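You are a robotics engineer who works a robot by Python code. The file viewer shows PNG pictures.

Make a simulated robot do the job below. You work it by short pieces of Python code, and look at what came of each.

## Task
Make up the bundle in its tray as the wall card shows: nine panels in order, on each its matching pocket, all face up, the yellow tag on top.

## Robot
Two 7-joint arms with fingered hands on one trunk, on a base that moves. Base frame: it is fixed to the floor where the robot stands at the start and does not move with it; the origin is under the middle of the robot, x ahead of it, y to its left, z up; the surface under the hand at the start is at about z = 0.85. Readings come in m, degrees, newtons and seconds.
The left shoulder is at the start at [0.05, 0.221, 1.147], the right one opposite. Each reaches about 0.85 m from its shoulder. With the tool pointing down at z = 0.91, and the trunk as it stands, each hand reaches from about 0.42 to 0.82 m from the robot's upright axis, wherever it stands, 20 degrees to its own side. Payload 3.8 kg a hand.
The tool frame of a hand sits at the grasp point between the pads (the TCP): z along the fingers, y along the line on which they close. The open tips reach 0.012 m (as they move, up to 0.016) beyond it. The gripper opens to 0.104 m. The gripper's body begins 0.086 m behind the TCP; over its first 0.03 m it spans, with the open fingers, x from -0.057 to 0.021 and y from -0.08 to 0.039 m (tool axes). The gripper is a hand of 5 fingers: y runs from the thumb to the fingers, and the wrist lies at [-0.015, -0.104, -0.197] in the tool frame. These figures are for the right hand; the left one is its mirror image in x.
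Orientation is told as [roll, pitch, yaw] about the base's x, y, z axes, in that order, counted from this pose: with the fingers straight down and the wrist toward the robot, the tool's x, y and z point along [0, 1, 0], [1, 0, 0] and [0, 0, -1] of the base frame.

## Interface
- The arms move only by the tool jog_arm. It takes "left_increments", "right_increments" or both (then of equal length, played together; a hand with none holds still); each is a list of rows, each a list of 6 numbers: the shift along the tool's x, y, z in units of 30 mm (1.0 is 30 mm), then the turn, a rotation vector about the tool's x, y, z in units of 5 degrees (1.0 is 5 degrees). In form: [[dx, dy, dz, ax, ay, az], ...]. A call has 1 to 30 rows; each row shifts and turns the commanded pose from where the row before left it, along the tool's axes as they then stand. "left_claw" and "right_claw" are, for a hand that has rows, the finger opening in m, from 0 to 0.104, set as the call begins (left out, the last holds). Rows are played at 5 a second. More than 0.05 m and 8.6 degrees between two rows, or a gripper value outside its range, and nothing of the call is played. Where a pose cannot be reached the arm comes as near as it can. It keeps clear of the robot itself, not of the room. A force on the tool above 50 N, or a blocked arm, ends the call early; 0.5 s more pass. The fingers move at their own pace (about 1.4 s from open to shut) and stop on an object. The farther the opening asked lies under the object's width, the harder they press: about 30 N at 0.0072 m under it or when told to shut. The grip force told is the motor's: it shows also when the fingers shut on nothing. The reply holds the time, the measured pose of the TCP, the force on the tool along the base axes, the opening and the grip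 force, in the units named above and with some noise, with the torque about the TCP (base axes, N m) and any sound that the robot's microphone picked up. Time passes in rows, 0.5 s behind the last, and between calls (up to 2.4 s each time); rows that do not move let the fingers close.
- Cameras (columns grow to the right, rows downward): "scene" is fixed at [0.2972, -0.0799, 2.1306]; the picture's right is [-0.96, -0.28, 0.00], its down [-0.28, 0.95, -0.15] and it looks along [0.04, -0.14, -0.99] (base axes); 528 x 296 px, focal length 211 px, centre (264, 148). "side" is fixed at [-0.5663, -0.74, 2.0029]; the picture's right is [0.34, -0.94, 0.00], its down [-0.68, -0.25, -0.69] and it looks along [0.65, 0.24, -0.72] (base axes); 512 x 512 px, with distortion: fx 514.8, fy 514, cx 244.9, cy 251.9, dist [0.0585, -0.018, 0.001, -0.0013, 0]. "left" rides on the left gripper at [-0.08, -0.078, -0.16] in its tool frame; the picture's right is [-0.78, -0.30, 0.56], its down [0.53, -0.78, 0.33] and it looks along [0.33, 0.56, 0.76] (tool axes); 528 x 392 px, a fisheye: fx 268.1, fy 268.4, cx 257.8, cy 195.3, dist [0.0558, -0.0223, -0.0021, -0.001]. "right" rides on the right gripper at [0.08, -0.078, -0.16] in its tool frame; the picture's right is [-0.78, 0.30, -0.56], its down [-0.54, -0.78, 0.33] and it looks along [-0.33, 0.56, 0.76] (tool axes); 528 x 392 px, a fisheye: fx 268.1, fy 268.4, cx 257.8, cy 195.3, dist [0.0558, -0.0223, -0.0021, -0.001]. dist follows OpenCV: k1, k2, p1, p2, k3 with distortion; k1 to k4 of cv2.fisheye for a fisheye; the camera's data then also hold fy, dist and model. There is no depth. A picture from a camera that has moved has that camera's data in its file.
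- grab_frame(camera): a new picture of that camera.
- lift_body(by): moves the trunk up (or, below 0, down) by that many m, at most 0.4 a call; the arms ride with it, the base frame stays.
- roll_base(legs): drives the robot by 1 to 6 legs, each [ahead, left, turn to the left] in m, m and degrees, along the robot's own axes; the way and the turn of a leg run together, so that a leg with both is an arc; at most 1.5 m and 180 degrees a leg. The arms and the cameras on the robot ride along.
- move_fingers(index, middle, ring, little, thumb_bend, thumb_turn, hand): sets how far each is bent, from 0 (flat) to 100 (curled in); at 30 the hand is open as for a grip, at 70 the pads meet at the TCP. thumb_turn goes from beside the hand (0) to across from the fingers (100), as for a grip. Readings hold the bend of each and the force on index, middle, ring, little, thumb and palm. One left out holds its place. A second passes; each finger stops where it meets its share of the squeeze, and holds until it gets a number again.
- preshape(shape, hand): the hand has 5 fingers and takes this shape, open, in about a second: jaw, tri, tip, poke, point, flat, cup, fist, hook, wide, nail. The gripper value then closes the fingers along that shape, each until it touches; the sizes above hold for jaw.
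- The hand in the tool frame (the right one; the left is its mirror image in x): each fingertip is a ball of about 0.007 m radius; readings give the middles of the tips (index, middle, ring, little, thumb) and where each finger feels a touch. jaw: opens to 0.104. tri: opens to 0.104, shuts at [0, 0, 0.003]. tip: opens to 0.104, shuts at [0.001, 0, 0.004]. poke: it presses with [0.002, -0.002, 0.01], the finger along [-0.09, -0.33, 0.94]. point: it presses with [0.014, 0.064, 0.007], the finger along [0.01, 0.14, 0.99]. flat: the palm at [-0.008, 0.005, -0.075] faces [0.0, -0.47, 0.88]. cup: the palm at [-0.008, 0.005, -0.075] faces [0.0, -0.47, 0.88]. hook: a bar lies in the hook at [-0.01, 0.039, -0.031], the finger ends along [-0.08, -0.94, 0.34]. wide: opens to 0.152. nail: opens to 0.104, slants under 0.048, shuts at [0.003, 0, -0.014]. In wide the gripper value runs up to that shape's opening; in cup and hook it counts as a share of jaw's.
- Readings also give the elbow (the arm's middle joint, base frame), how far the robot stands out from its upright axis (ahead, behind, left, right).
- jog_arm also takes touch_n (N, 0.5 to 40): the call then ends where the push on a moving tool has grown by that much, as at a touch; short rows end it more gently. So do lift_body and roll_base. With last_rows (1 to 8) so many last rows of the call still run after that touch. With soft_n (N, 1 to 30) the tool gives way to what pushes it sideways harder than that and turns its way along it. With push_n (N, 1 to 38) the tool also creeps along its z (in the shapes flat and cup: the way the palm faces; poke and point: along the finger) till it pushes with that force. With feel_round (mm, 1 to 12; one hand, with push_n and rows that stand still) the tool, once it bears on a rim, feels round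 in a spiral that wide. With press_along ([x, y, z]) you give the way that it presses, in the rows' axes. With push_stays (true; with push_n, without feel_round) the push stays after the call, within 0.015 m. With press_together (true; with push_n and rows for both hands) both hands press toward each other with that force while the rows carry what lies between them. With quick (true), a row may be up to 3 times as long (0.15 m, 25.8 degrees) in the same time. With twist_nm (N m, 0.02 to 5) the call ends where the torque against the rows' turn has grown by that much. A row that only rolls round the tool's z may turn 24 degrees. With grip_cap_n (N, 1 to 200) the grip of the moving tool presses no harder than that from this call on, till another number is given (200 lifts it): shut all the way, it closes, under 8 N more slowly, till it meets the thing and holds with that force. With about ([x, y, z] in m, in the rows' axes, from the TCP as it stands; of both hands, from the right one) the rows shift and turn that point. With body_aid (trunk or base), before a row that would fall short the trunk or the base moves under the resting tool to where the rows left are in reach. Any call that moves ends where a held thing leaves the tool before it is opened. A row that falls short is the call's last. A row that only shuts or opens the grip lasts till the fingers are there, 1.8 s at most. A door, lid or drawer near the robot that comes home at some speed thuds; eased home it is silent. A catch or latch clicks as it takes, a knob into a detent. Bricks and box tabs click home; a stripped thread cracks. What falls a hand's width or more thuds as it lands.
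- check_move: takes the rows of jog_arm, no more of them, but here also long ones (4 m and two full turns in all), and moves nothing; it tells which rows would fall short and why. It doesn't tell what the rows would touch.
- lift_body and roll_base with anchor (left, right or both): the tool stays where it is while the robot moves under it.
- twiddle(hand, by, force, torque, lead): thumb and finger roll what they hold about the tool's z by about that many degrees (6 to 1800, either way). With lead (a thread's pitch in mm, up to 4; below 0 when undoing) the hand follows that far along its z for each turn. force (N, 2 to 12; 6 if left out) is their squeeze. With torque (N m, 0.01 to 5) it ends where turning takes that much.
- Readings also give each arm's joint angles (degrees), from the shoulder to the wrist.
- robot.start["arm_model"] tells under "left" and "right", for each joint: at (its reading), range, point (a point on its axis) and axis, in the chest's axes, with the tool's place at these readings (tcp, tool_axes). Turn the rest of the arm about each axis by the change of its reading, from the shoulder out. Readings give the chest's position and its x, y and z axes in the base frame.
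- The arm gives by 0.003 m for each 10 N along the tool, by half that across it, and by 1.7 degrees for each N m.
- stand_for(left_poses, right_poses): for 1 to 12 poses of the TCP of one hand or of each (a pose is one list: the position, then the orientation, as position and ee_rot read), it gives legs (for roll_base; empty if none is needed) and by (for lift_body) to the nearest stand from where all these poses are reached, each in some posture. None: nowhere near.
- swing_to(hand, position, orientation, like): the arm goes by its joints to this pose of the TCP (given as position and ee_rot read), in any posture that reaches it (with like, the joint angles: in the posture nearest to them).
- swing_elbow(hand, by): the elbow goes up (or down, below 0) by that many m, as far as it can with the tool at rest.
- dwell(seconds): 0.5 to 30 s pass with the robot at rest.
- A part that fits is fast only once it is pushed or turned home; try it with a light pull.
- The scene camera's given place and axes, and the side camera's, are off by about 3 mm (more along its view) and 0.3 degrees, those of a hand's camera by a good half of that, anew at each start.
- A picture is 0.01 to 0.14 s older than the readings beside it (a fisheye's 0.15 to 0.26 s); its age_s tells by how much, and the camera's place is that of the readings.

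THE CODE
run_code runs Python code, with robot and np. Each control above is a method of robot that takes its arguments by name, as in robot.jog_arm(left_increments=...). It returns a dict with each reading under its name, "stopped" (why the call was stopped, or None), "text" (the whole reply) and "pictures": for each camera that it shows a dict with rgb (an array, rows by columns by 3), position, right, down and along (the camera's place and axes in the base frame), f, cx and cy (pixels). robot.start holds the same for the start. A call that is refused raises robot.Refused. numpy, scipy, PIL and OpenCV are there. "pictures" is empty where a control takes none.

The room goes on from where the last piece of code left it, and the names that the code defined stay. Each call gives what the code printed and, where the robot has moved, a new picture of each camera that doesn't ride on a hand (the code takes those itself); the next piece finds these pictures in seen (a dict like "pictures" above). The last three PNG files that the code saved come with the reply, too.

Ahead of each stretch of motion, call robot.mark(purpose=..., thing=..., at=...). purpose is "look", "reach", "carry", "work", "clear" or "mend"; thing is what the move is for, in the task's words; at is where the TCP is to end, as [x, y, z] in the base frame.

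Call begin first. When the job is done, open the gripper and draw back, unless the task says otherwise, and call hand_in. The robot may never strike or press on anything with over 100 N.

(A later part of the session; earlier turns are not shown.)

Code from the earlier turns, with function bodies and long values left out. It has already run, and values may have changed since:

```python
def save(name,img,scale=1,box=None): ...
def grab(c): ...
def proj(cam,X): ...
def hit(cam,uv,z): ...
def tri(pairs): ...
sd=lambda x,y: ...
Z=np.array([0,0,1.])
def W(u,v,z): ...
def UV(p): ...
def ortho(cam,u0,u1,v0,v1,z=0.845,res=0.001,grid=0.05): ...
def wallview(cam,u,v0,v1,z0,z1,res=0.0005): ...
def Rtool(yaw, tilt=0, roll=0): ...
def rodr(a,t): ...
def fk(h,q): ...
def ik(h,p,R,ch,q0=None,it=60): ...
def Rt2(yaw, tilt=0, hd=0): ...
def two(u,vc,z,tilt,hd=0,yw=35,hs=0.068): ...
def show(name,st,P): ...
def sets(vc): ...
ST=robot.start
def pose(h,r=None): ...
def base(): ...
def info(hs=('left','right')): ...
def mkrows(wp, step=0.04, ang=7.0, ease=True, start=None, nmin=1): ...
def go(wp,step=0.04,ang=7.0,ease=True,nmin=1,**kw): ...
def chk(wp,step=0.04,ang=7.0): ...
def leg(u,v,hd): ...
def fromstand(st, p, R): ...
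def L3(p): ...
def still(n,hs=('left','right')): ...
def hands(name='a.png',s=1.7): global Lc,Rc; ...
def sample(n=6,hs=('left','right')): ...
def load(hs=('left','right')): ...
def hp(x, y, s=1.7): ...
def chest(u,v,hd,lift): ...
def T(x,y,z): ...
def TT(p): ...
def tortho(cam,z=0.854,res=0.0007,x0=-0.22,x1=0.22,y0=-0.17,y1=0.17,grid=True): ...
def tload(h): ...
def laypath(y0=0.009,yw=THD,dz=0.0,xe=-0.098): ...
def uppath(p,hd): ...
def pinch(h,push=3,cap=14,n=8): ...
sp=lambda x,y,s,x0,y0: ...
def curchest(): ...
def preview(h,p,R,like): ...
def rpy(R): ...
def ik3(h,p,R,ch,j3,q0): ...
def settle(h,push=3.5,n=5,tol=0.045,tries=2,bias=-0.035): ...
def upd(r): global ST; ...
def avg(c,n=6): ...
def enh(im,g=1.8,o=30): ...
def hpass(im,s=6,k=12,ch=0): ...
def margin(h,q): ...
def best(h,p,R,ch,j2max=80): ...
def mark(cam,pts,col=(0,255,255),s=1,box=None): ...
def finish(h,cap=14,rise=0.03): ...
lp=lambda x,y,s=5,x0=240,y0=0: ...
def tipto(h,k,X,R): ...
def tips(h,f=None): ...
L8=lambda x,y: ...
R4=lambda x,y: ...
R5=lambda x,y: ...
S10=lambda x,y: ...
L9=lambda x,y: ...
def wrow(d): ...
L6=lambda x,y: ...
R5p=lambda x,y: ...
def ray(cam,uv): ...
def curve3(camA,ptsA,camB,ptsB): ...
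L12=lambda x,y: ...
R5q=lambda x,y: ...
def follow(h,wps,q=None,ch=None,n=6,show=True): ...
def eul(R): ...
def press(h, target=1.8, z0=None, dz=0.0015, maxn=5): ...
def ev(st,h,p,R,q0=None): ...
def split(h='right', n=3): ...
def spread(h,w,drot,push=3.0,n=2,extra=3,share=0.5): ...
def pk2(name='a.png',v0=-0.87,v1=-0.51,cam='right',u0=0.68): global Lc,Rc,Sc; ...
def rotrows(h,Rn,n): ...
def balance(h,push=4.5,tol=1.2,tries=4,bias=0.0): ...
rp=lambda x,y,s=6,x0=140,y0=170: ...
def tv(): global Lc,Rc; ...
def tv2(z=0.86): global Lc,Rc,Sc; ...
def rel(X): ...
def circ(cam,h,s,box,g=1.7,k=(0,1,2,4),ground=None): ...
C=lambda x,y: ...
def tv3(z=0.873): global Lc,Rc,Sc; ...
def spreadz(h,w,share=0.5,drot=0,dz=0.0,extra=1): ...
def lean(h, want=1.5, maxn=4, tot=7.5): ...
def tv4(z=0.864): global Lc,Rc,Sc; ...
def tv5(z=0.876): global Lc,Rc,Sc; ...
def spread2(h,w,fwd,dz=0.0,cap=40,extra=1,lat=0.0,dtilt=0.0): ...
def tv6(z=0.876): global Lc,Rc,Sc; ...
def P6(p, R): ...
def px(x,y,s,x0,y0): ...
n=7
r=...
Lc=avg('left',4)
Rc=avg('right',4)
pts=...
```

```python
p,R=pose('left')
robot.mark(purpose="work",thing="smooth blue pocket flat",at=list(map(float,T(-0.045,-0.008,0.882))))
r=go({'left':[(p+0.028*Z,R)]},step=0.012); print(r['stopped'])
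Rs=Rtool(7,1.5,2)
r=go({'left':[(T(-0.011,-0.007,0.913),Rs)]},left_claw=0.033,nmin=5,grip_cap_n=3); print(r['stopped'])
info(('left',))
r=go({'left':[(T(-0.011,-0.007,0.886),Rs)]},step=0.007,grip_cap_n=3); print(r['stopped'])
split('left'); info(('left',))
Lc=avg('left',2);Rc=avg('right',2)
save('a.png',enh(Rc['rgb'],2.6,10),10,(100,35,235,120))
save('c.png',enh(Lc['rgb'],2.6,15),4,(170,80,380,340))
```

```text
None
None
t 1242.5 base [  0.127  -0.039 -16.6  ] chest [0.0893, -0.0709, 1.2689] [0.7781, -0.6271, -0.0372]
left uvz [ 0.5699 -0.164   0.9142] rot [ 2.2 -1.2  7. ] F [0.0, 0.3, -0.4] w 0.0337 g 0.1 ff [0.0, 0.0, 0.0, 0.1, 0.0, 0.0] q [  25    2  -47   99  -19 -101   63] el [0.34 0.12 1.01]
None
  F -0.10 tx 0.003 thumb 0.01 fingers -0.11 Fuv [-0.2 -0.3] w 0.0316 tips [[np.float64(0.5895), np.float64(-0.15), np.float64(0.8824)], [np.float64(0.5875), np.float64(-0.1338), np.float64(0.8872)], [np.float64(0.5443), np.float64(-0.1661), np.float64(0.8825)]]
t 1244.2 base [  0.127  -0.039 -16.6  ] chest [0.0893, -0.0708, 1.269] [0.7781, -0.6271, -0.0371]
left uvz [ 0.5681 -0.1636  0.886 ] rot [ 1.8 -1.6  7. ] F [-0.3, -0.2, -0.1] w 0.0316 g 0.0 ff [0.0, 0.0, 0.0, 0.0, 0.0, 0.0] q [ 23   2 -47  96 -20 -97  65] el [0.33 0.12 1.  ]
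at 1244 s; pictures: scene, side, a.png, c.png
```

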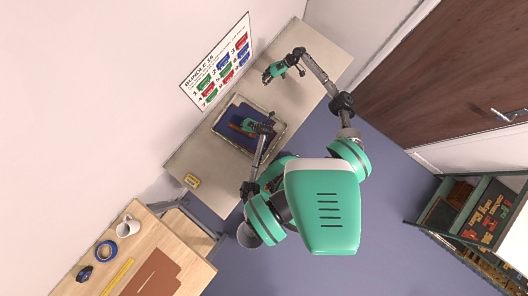

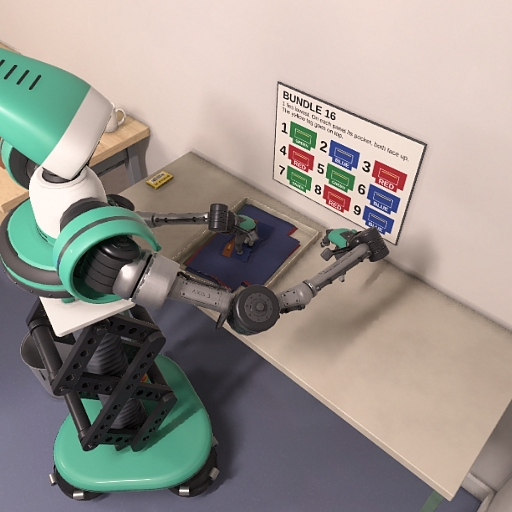

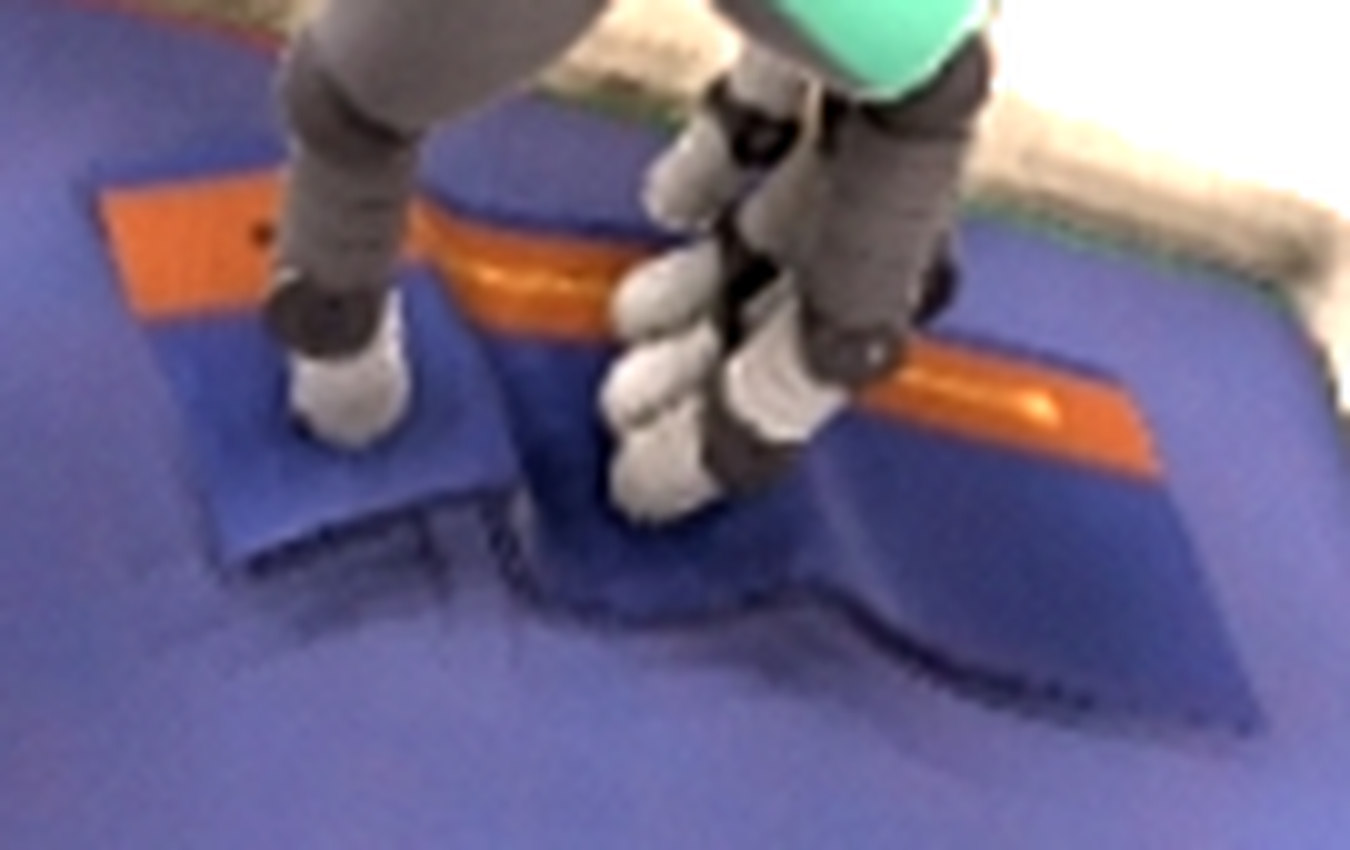

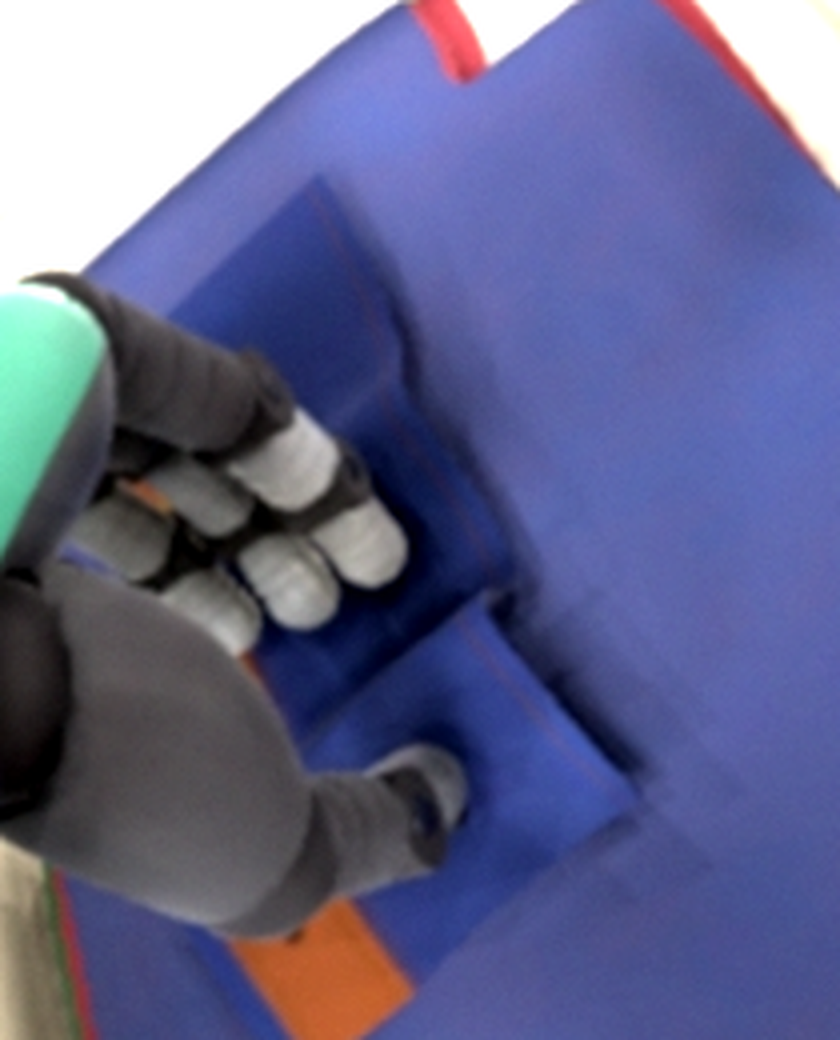

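```python
press('left',4.0,z0=0.8815)
split('left'); info(('left',)); print(TT(pose('left')[0]))
```

```text
press z 0.8820 F -0.06 tx 0.010
  press z 0.8794 F 0.90 tx 0.040
  press z 0.8789 F 2.22 tx 0.059
  press z 0.8786 F 2.63 tx 0.068
  F 2.63 tx 0.068 thumb 2.76 fingers -0.13 Fuv [ 0.12 -0.2 ] w 0.0323 tips [[np.float64(0.5901), np.float64(-0.1504), np.float64(0.875)], [np.float64(0.5881), np.float64(-0.1342), np.float64(0.8798)], [np.float64(0.5454), np.float64(-0.1666), np.float64(0.8739)]]
t 1249.0 base [  0.127  -0.039 -16.6  ] chest [0.089, -0.0707, 1.269] [0.7781, -0.6271, -0.0369]
left uvz [ 0.5687 -0.164   0.8786] rot [ 1.9 -1.5  7. ] F [-0.6, -0.7, 3.1] w 0.0323 g 0.0 ff [0.0, 0.0, 0.1, 0.1, 0.0, 0.0] q [ 23   2 -47  96 -20 -95  66] el [0.33 0.13 1.  ]
[-0.01176661 -0.0061266   0.8786    ]
at 1249 s; pictures: scene, side
```

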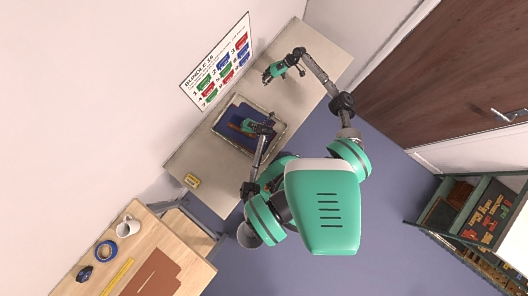

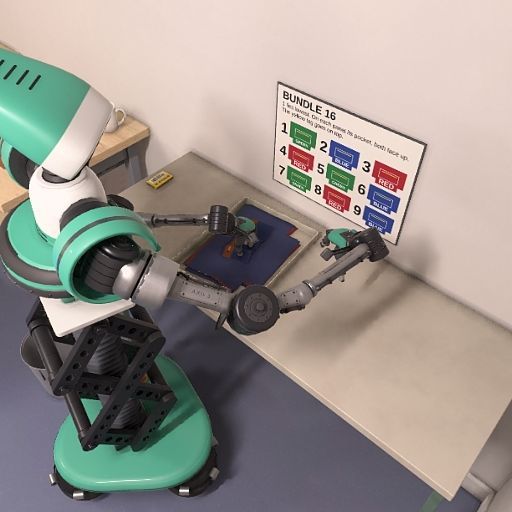

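```python
r=upd(robot.jog_arm(left_increments=[[0,0,0.0009/0.03,0.4,0,0],[0]*6,[0]*6],grip_cap_n=3))
th,fi=split('left'); info(('left',))
```

```text
F 2.61 tx -0.023 thumb 0.77 fingers 1.84 Fuv [ 0.3  -0.03] w 0.0356 tips [[np.float64(0.5897), np.float64(-0.1513), np.float64(0.8735)], [np.float64(0.5878), np.float64(-0.1351), np.float64(0.8784)], [np.float64(0.5442), np.float64(-0.1671), np.float64(0.8764)]]
t 1250.1 base [  0.127  -0.039 -16.6  ] chest [0.0892, -0.0708, 1.2689] [0.7781, -0.6271, -0.0371]
left uvz [ 0.5684 -0.1648  0.8778] rot [ 1.8 -0.   7. ] F [-0.2, -0.2, 2.1] w 0.0356 g 2.2 ff [0.0, 0.0, 0.0, 0.1, 0.1, 0.0] q [ 23   2 -46  95 -19 -96  65] el [0.32 0.12 1.  ]
at 1250 s; pictures: scene, side
```

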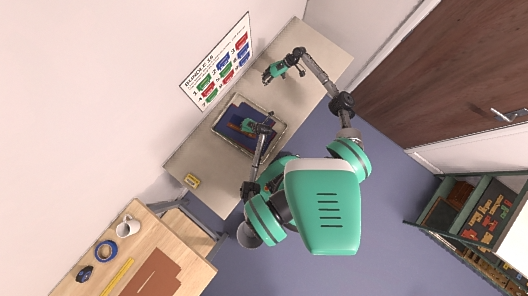

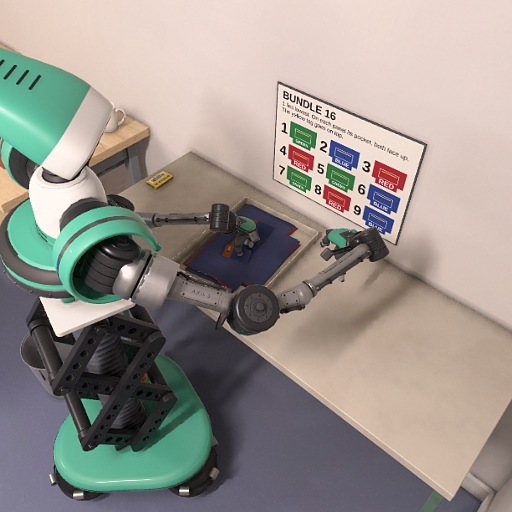

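```python
import inspect
info(['left'])
tv6(0.879)
```

```text
t 1250.1 base [  0.127  -0.039 -16.6  ] chest [0.0892, -0.0708, 1.2689] [0.7781, -0.6271, -0.0371]
left uvz [ 0.5684 -0.1648  0.8778] rot [ 1.8 -0.   7. ] F [-0.2, -0.2, 2.1] w 0.0356 g 2.2 ff [0.0, 0.0, 0.0, 0.1, 0.1, 0.0] q [ 23   2 -46  95 -19 -96  65] el [0.32 0.12 1.  ]
at 1250 s; pictures: a.png, b.png
```

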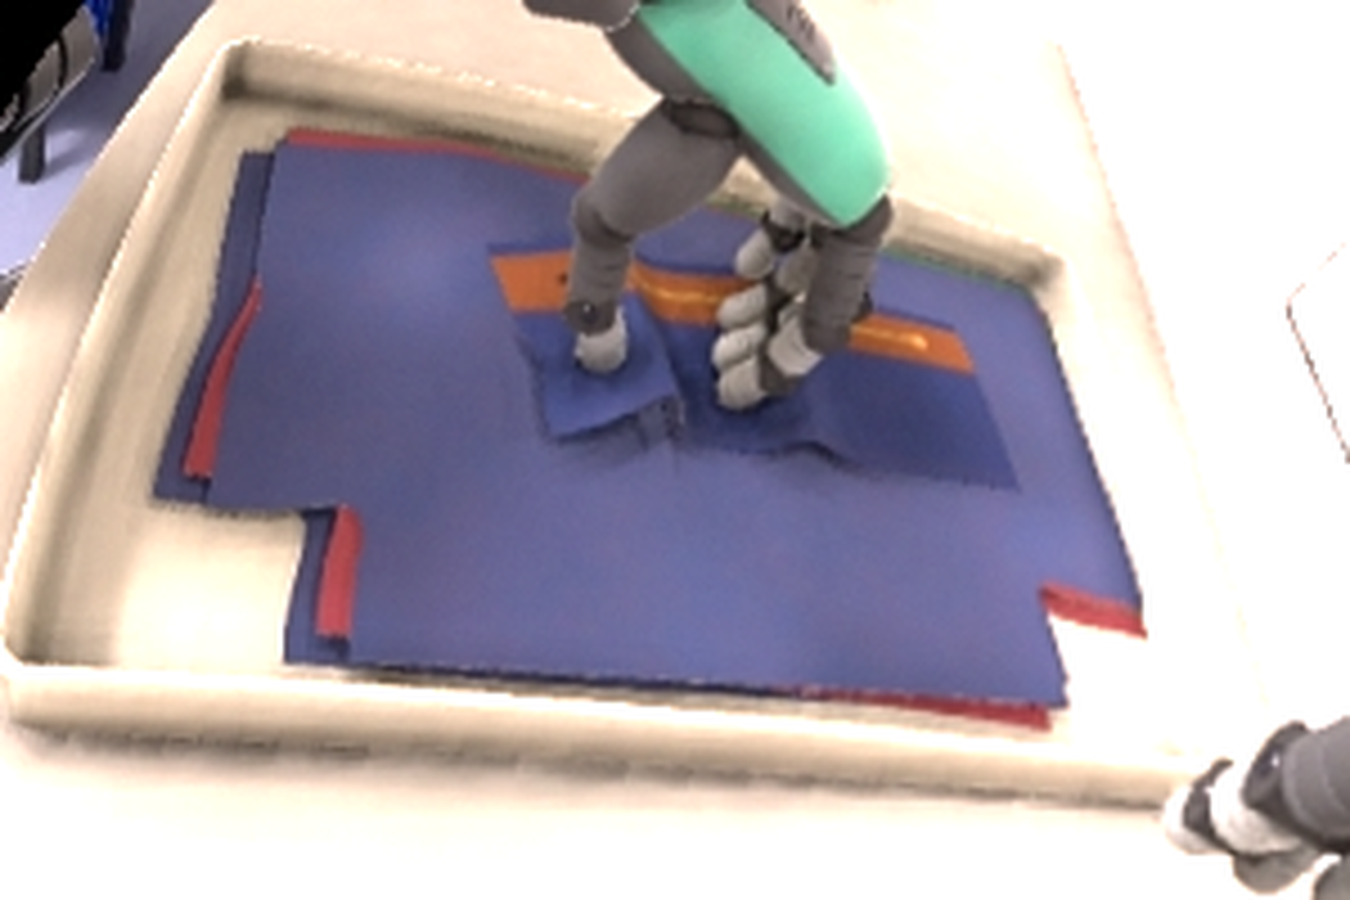

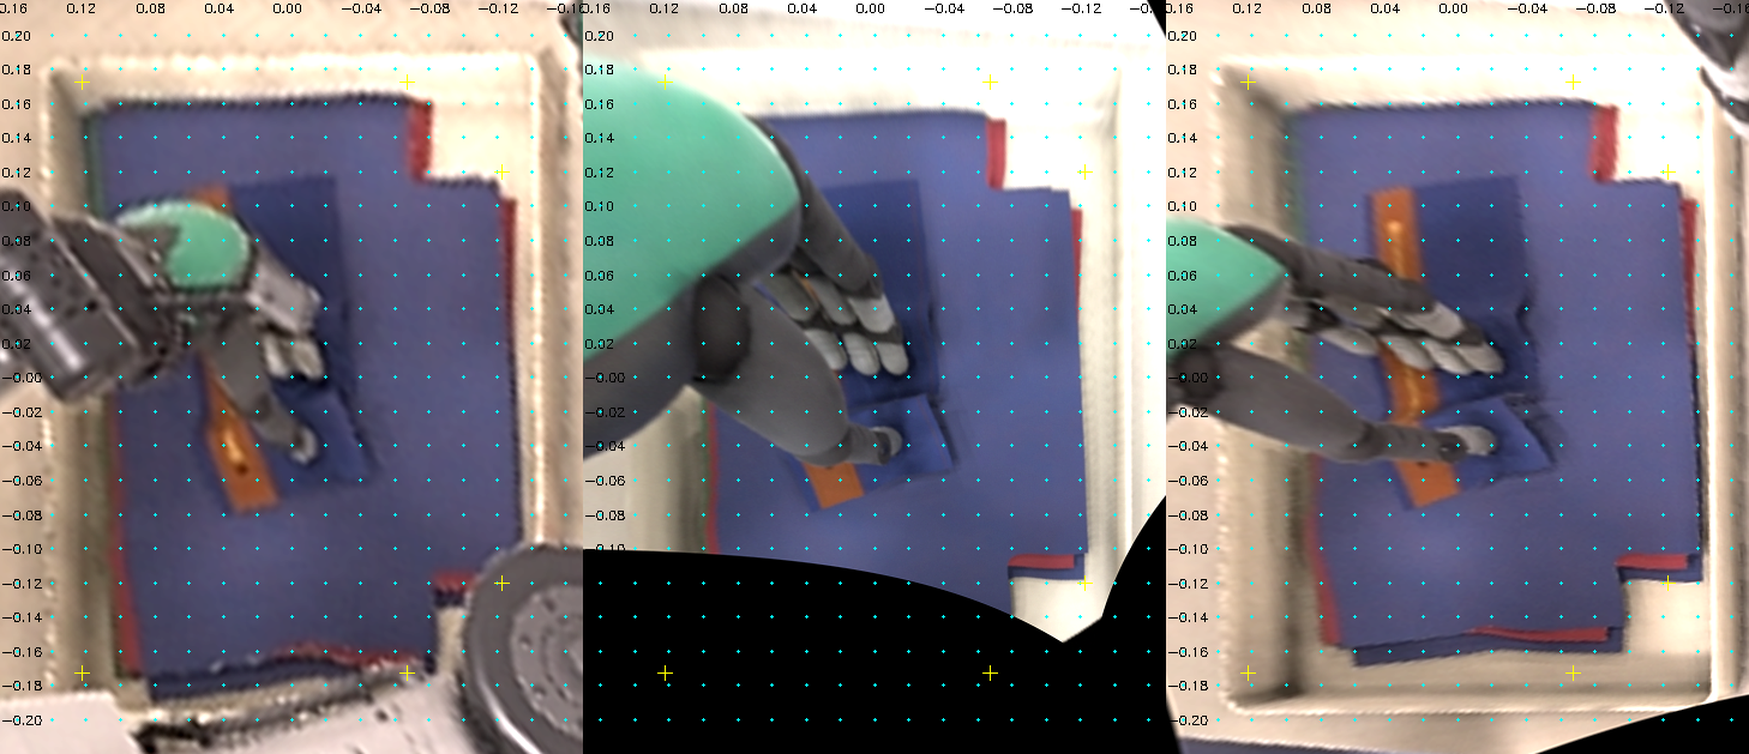

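```python
robot.mark(purpose='work',thing='blue pocket 9 (smooth the crease)',at=[float(x) for x in T(-0.046,-0.009,0.875)])
spread2('left',0.104,-0.034,dz=-0.0025,dtilt=2.5,extra=2)
print(ST['stopped'] if 'stopped' in ST else None)
split('left');print(tips('left',TT))
tv6(0.879)
```

```text
None
  F 1.82 tx -0.107 thumb 0.02 fingers 1.80 Fuv [ 0.65 -0.23] w 0.1026 tips [[np.float64(0.5933), np.float64(-0.1504), np.float64(0.8743)], [np.float64(0.5908), np.float64(-0.1349), np.float64(0.8786)], [np.float64(0.4769), np.float64(-0.1754), np.float64(0.8721)]]
[array([ 0.012 , -0.0107,  0.8741]), array([0.0137, 0.0056, 0.8743]), array([0.0124, 0.0212, 0.8786]), array([0.0077, 0.0371, 0.897 ]), array([-0.1041, -0.0108,  0.8721])]
at 1252 s; pictures: scene, side, a.png, b.png
```

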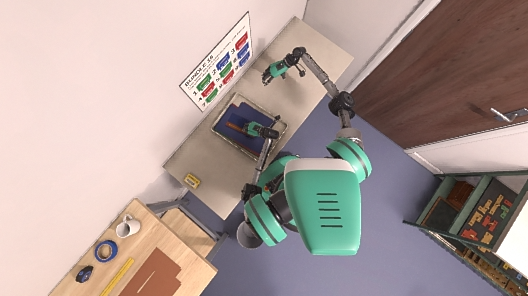

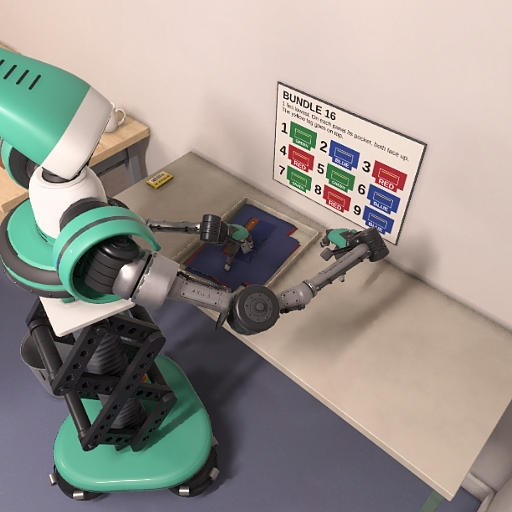

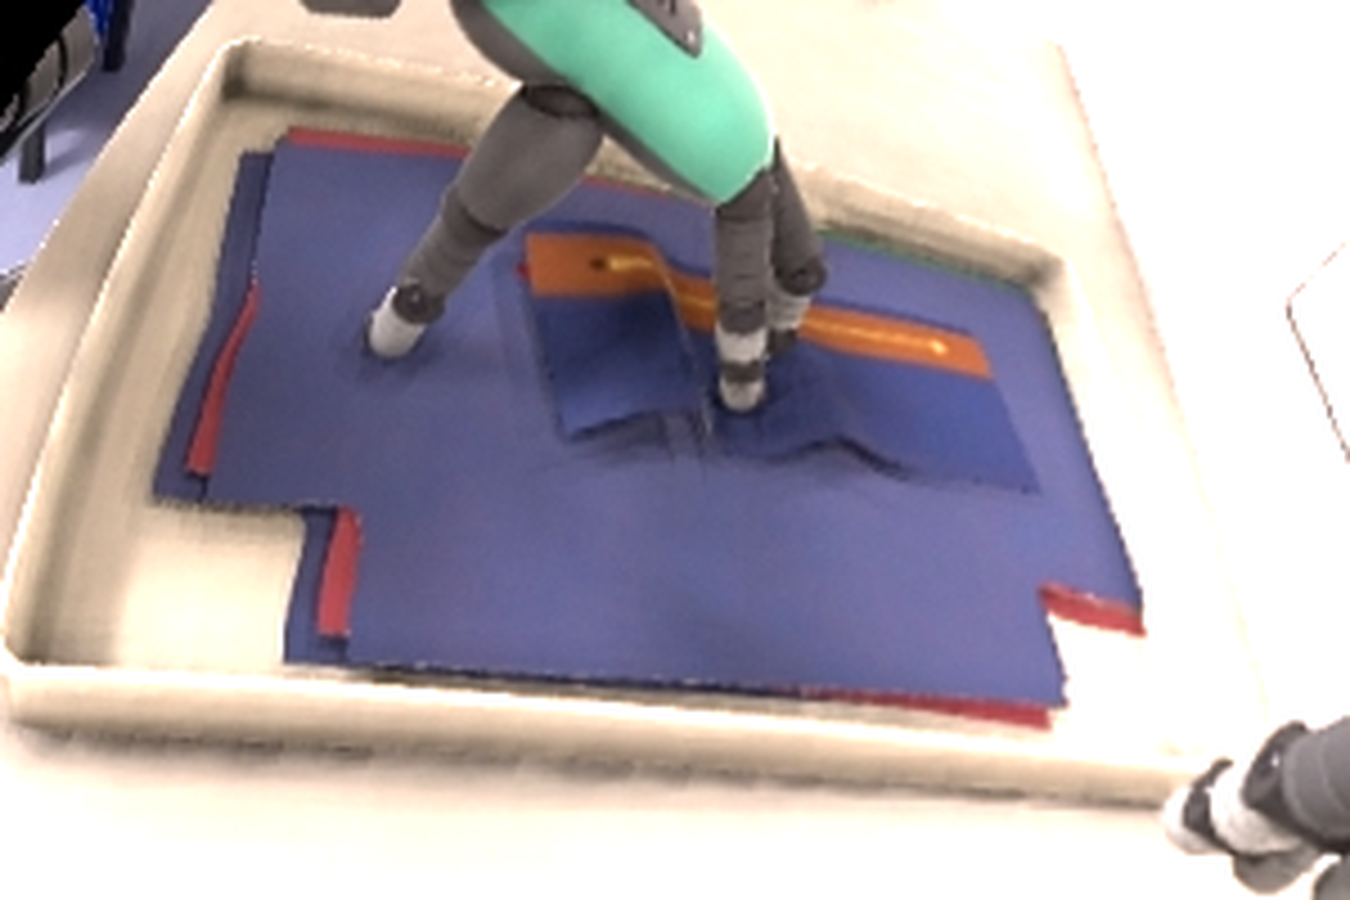

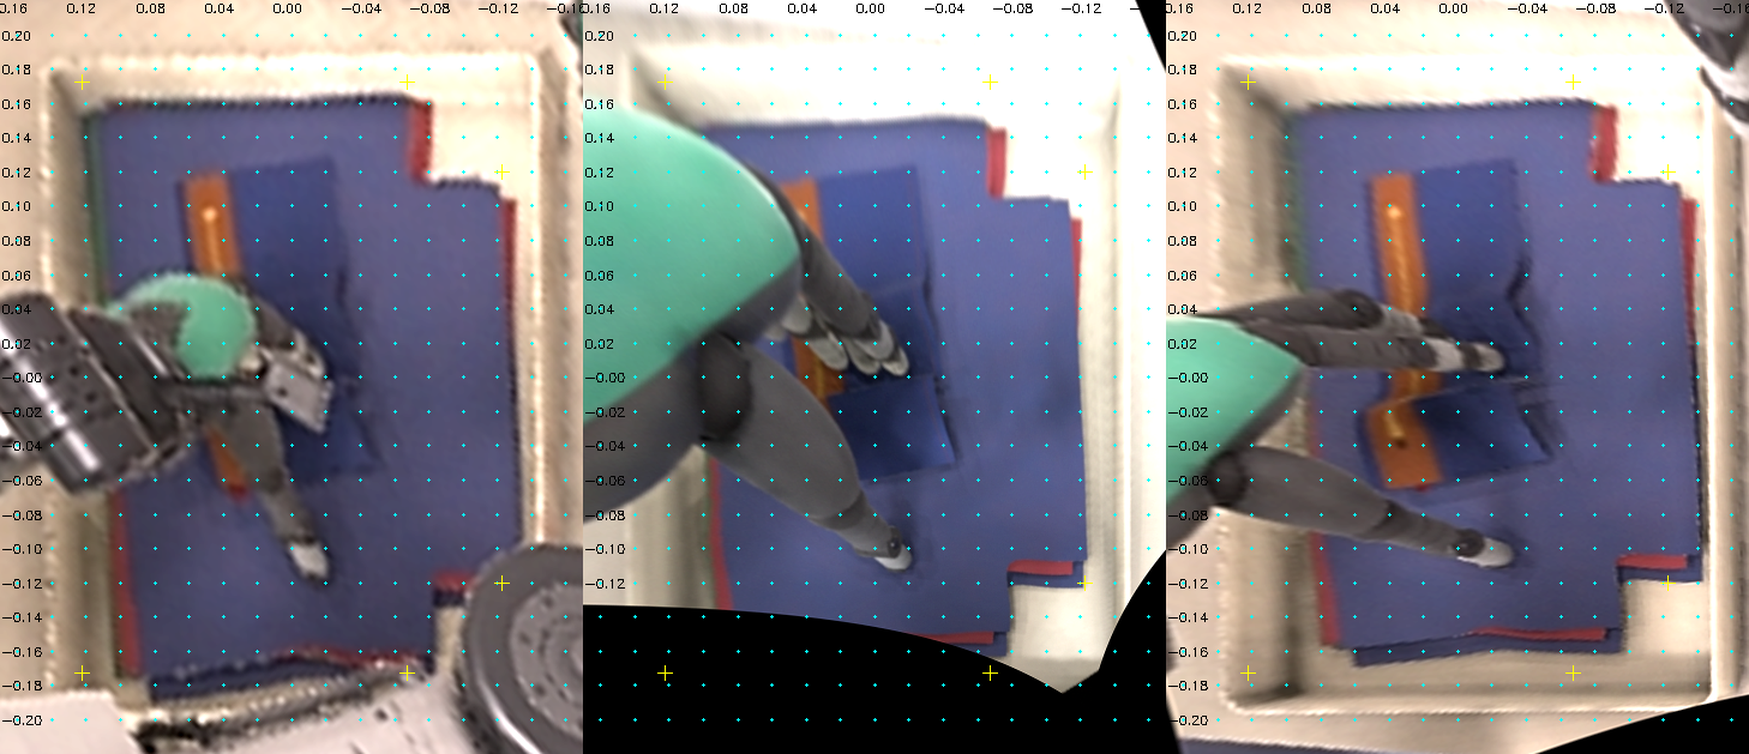

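```python
Lc=avg('left',4);Rc=avg('right',4);Sc=avg('side',4)
save('a.png',enh(Rc['rgb'],2.2,0),9,(95,35,245,125))
save('b.png',enh(Lc['rgb'],1.8,0),3)
save('c.png',enh(Sc['rgb'],2.0,0),9,(180,195,320,305))
info(['left','right'])
```

```text
t 1252.0 base [  0.127  -0.039 -16.6  ] chest [0.089, -0.0707, 1.2693] [0.7781, -0.6271, -0.0367]
left uvz [ 0.5348 -0.1683  0.8752] rot [ 2.  -2.3  7. ] F [0.2, 0.8, 2.7] w 0.1026 g 0.0 ff [0.1, 0.1, 0.0, 0.0, 0.0, 0.0] q [ 20   3 -52  99 -23 -98  69] el [0.31 0.13 1.  ]
right uvz [ 0.6107 -0.4427  0.9885] rot [ 0.3 -7.7 59.7] F [-0.4, 0.3, -0.9] w 0.1029 g 0.0 ff [0.1, 0.0, 0.0, 0.0, 0.0, 0.0] q [ 60  40 -45  57 100 -80 -72] el [ 0.24 -0.48  1.16]
at 1252 s; pictures: a.png, b.png, c.png
```

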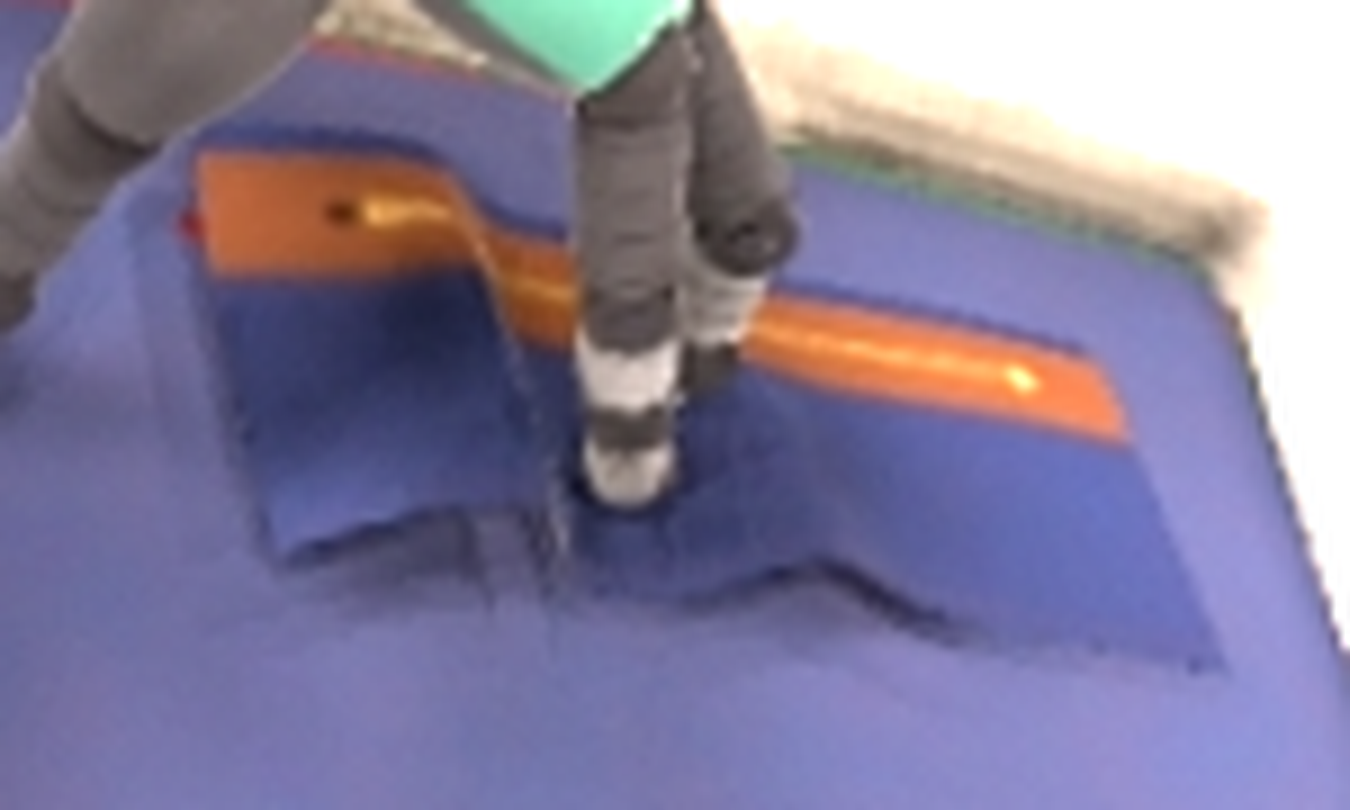

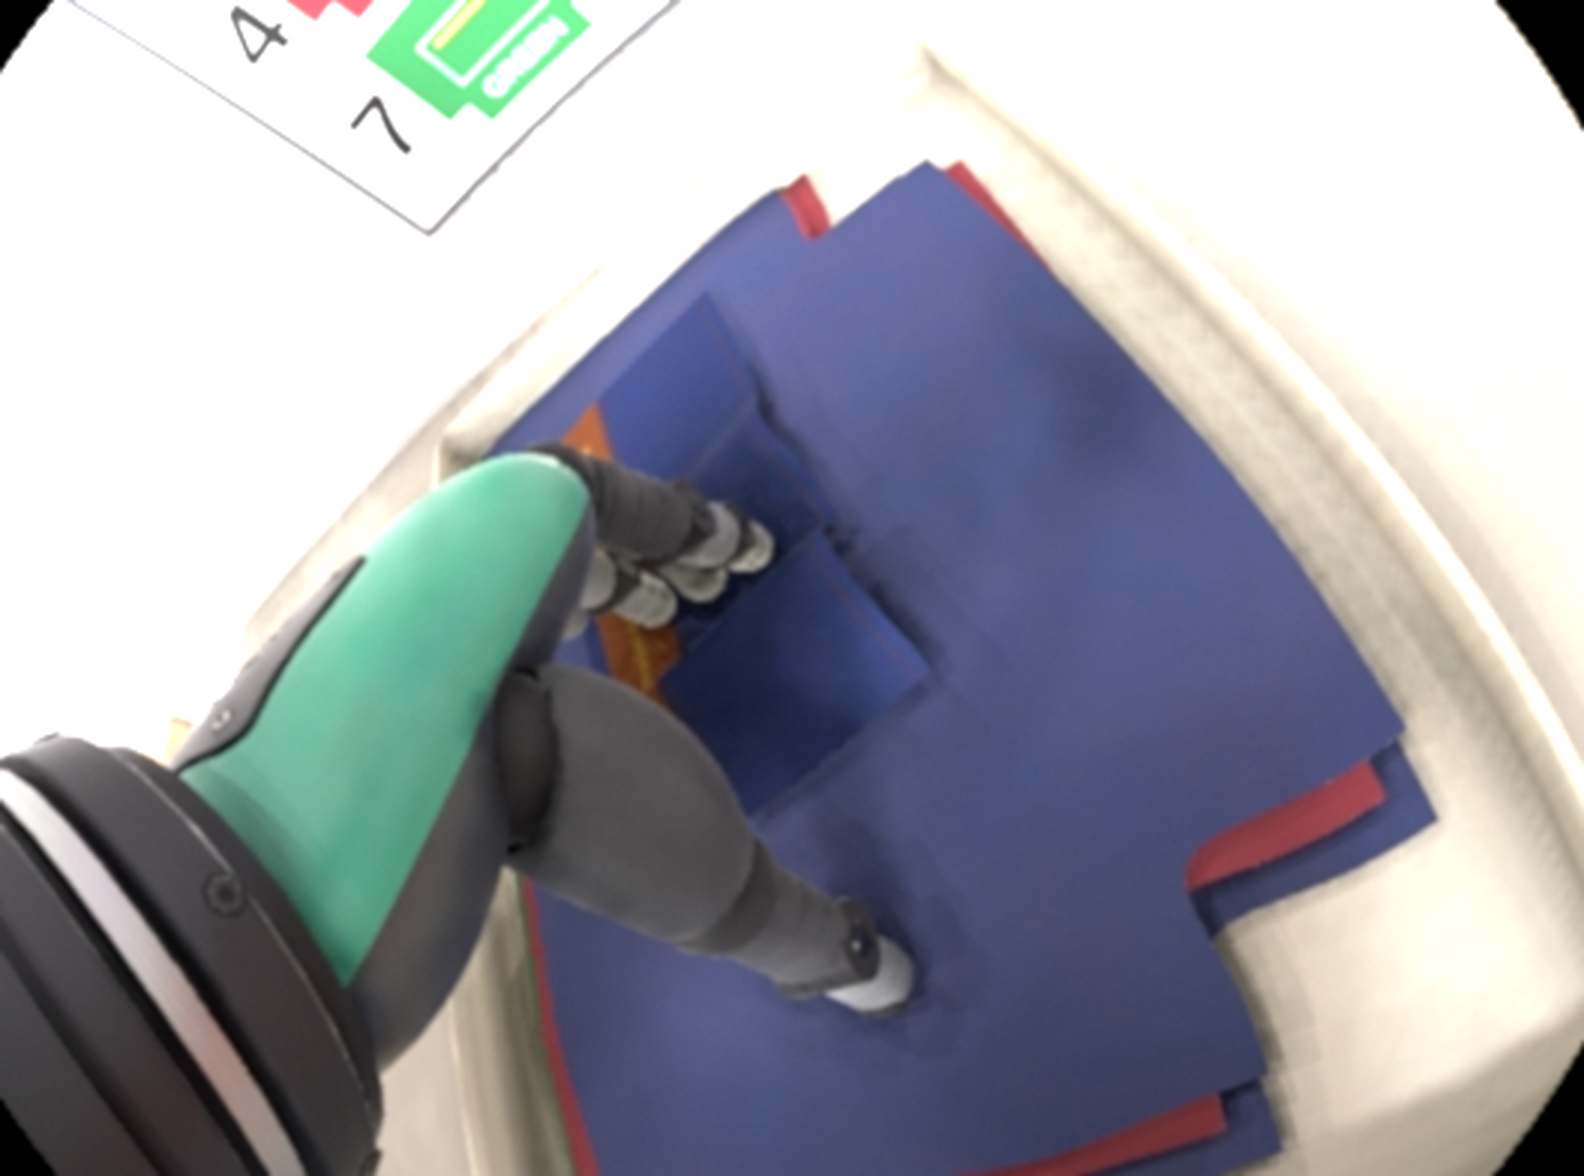

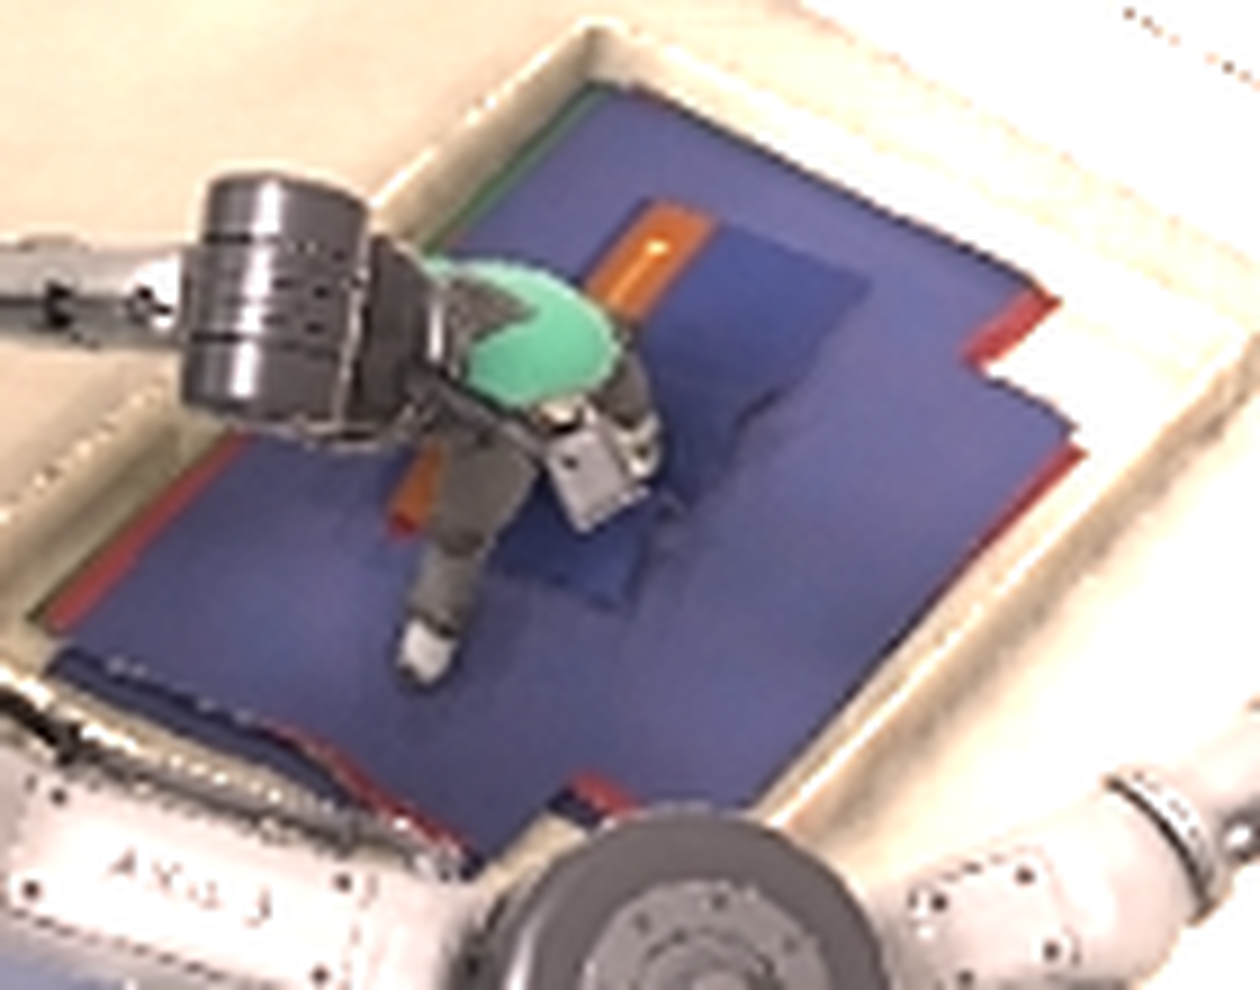

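```python
print({k:v for k,v in ST.items() if k.startswith('left')})
def P(a,b):
    r=tri([(Rc,px(*a,9,95,35)),(Lc,px(*b,3,0,0))])
    return r
for nm,a,b in [('near right corner',(283,562),(930,672)),('crest right',(545,510),(818,537)),('ridge2 right',(820,558),(757,398)),('far right corner',(1228,668),(708,292)),('zip/crest',(480,258),(662,680))]:
    r=P(a,b);print(nm,r if not isinstance(r,tuple) else (np.round(TT(r[0]),4),r[1:]))
```

```text
{'left_position': [0.4316, -0.3579, 0.8752], 'left_ee_rot': [2.0, -2.3, -15.2], 'left_contact_force': [0.2, 0.8, 2.7], 'left_mean force': [0.51, -0.46, 1.82], 'left_wrist_torque': [-0.04, -0.1, 0.0], 'left_gripper_width': 0.1026, 'left_grasp_force': 0.0, 'left_shape': 'jaw', 'left_bend': [30.0, 30.0, 30.0, 30.0, 31.0, 97.0], 'left_finger forces': [0.1, 0.1, 0.0, 0.0, 0.0, 0.0], 'left_fingertips': [[-0.0057, 0.0576, 0.0032], [0.0105, 0.0601, 0.0037], [0.0263, 0.0597, -0.0001], [0.043, 0.0565, -0.0181], [0.0, -0.0584, 0.0008]], 'left_joint angles': [20.3, 2.7, -51.5, 98.8, -22.6, -98.0, 68.8], 'left_elbow': [0.3392, -0.0017, 0.9956], "left joints allow a turn about the tool's z of": [250.0, -30.0]}
near right corner (array([-0.0439, -0.0429,  0.8679]), ([array([-0.2,  0.1]), array([-0.3, -0.3])],))
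crest right (array([-0.0043, -0.0341,  0.8819]), ([array([ 0.5, -0.4]), array([0.9, 0.6])],))
ridge2 right (array([ 0.0426, -0.0351,  0.8879]), ([array([ 1.4, -1.4]), array([3.1, 1.5])],))
far right corner (array([ 0.1366, -0.0205,  0.87  ]), ([array([ 0.1, -0.1]), array([0.2, 0.1])],))
zip/crest (array([-0.0157,  0.0221,  0.8843]), ([array([-0.1,  0.1]), array([-0.2, -0.1])],))
at 1252 s; pictures: none, as the robot has not moved
```

```python
robot.mark(purpose='mend',thing='blue pocket 9 (smooth the crease)',at=[float(x) for x in T(-0.018,-0.008,0.88)])
p,R=pose('left')
R1=Rtool(7,1.5,2)
wp=[(p+Z*0.02,R),(T(-0.019,-0.008,0.908),R1)]
print(chk({'left':wp}))
go({'left':wp},step=0.015)
upd(robot.move_fingers(hand='left',index=44,middle=44,ring=44,little=44,thumb_bend=64))
print(ST['left_bend'],ST['left_fingertips']);print(tips('left',TT))
tv6(0.875)
```

```text
every row is in reach
left fingertips at the last pose, as now bent (base frame): [[0.511, -0.387, 0.905], [0.517, -0.371, 0.904], [0.522, -0.356, 0.909], [0.523, -0.34, 0.928], [0.4, -0.351, 0.903]]
{'stopped': None, 'text': 'every row is in reach\nleft fingertips at the last pose, as now bent (base frame): [[0.511, -0.387, 0.905], [0.517, -0.371, 0.904], [0.522, -0.356, 0.909], [0.523, -0.34, 0.928], [0.4, -0.351, 0.903]]', 'every row is in reach': '', 'left fingertips at the last pose, as now bent (base frame)': [[0.511, -0.387, 0.905], [0.517, -0.371, 0.904], [0.522, -0.356, 0.909], [0.523, -0.34, 0.928], [0.4, -0.351, 0.903]], 'pictures': {}}
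[42.0, 44.0, 44.0, 43.0, 52.0, 98.0] [[-0.0058, 0.0425, 0.0038], [0.0114, 0.041, 0.004], [0.027, 0.0408, -0.0003], [0.0422, 0.0441, -0.0133], [-0.0068, -0.0167, 0.0031]]
[array([ 0.0231, -0.0106,  0.9034]), array([0.0207, 0.0065, 0.9036]), array([0.0196, 0.0219, 0.9084]), array([0.0218, 0.0368, 0.922 ]), array([-0.036 , -0.0145,  0.9022])]
at 1255 s; pictures: scene, side, a.png, b.png
```

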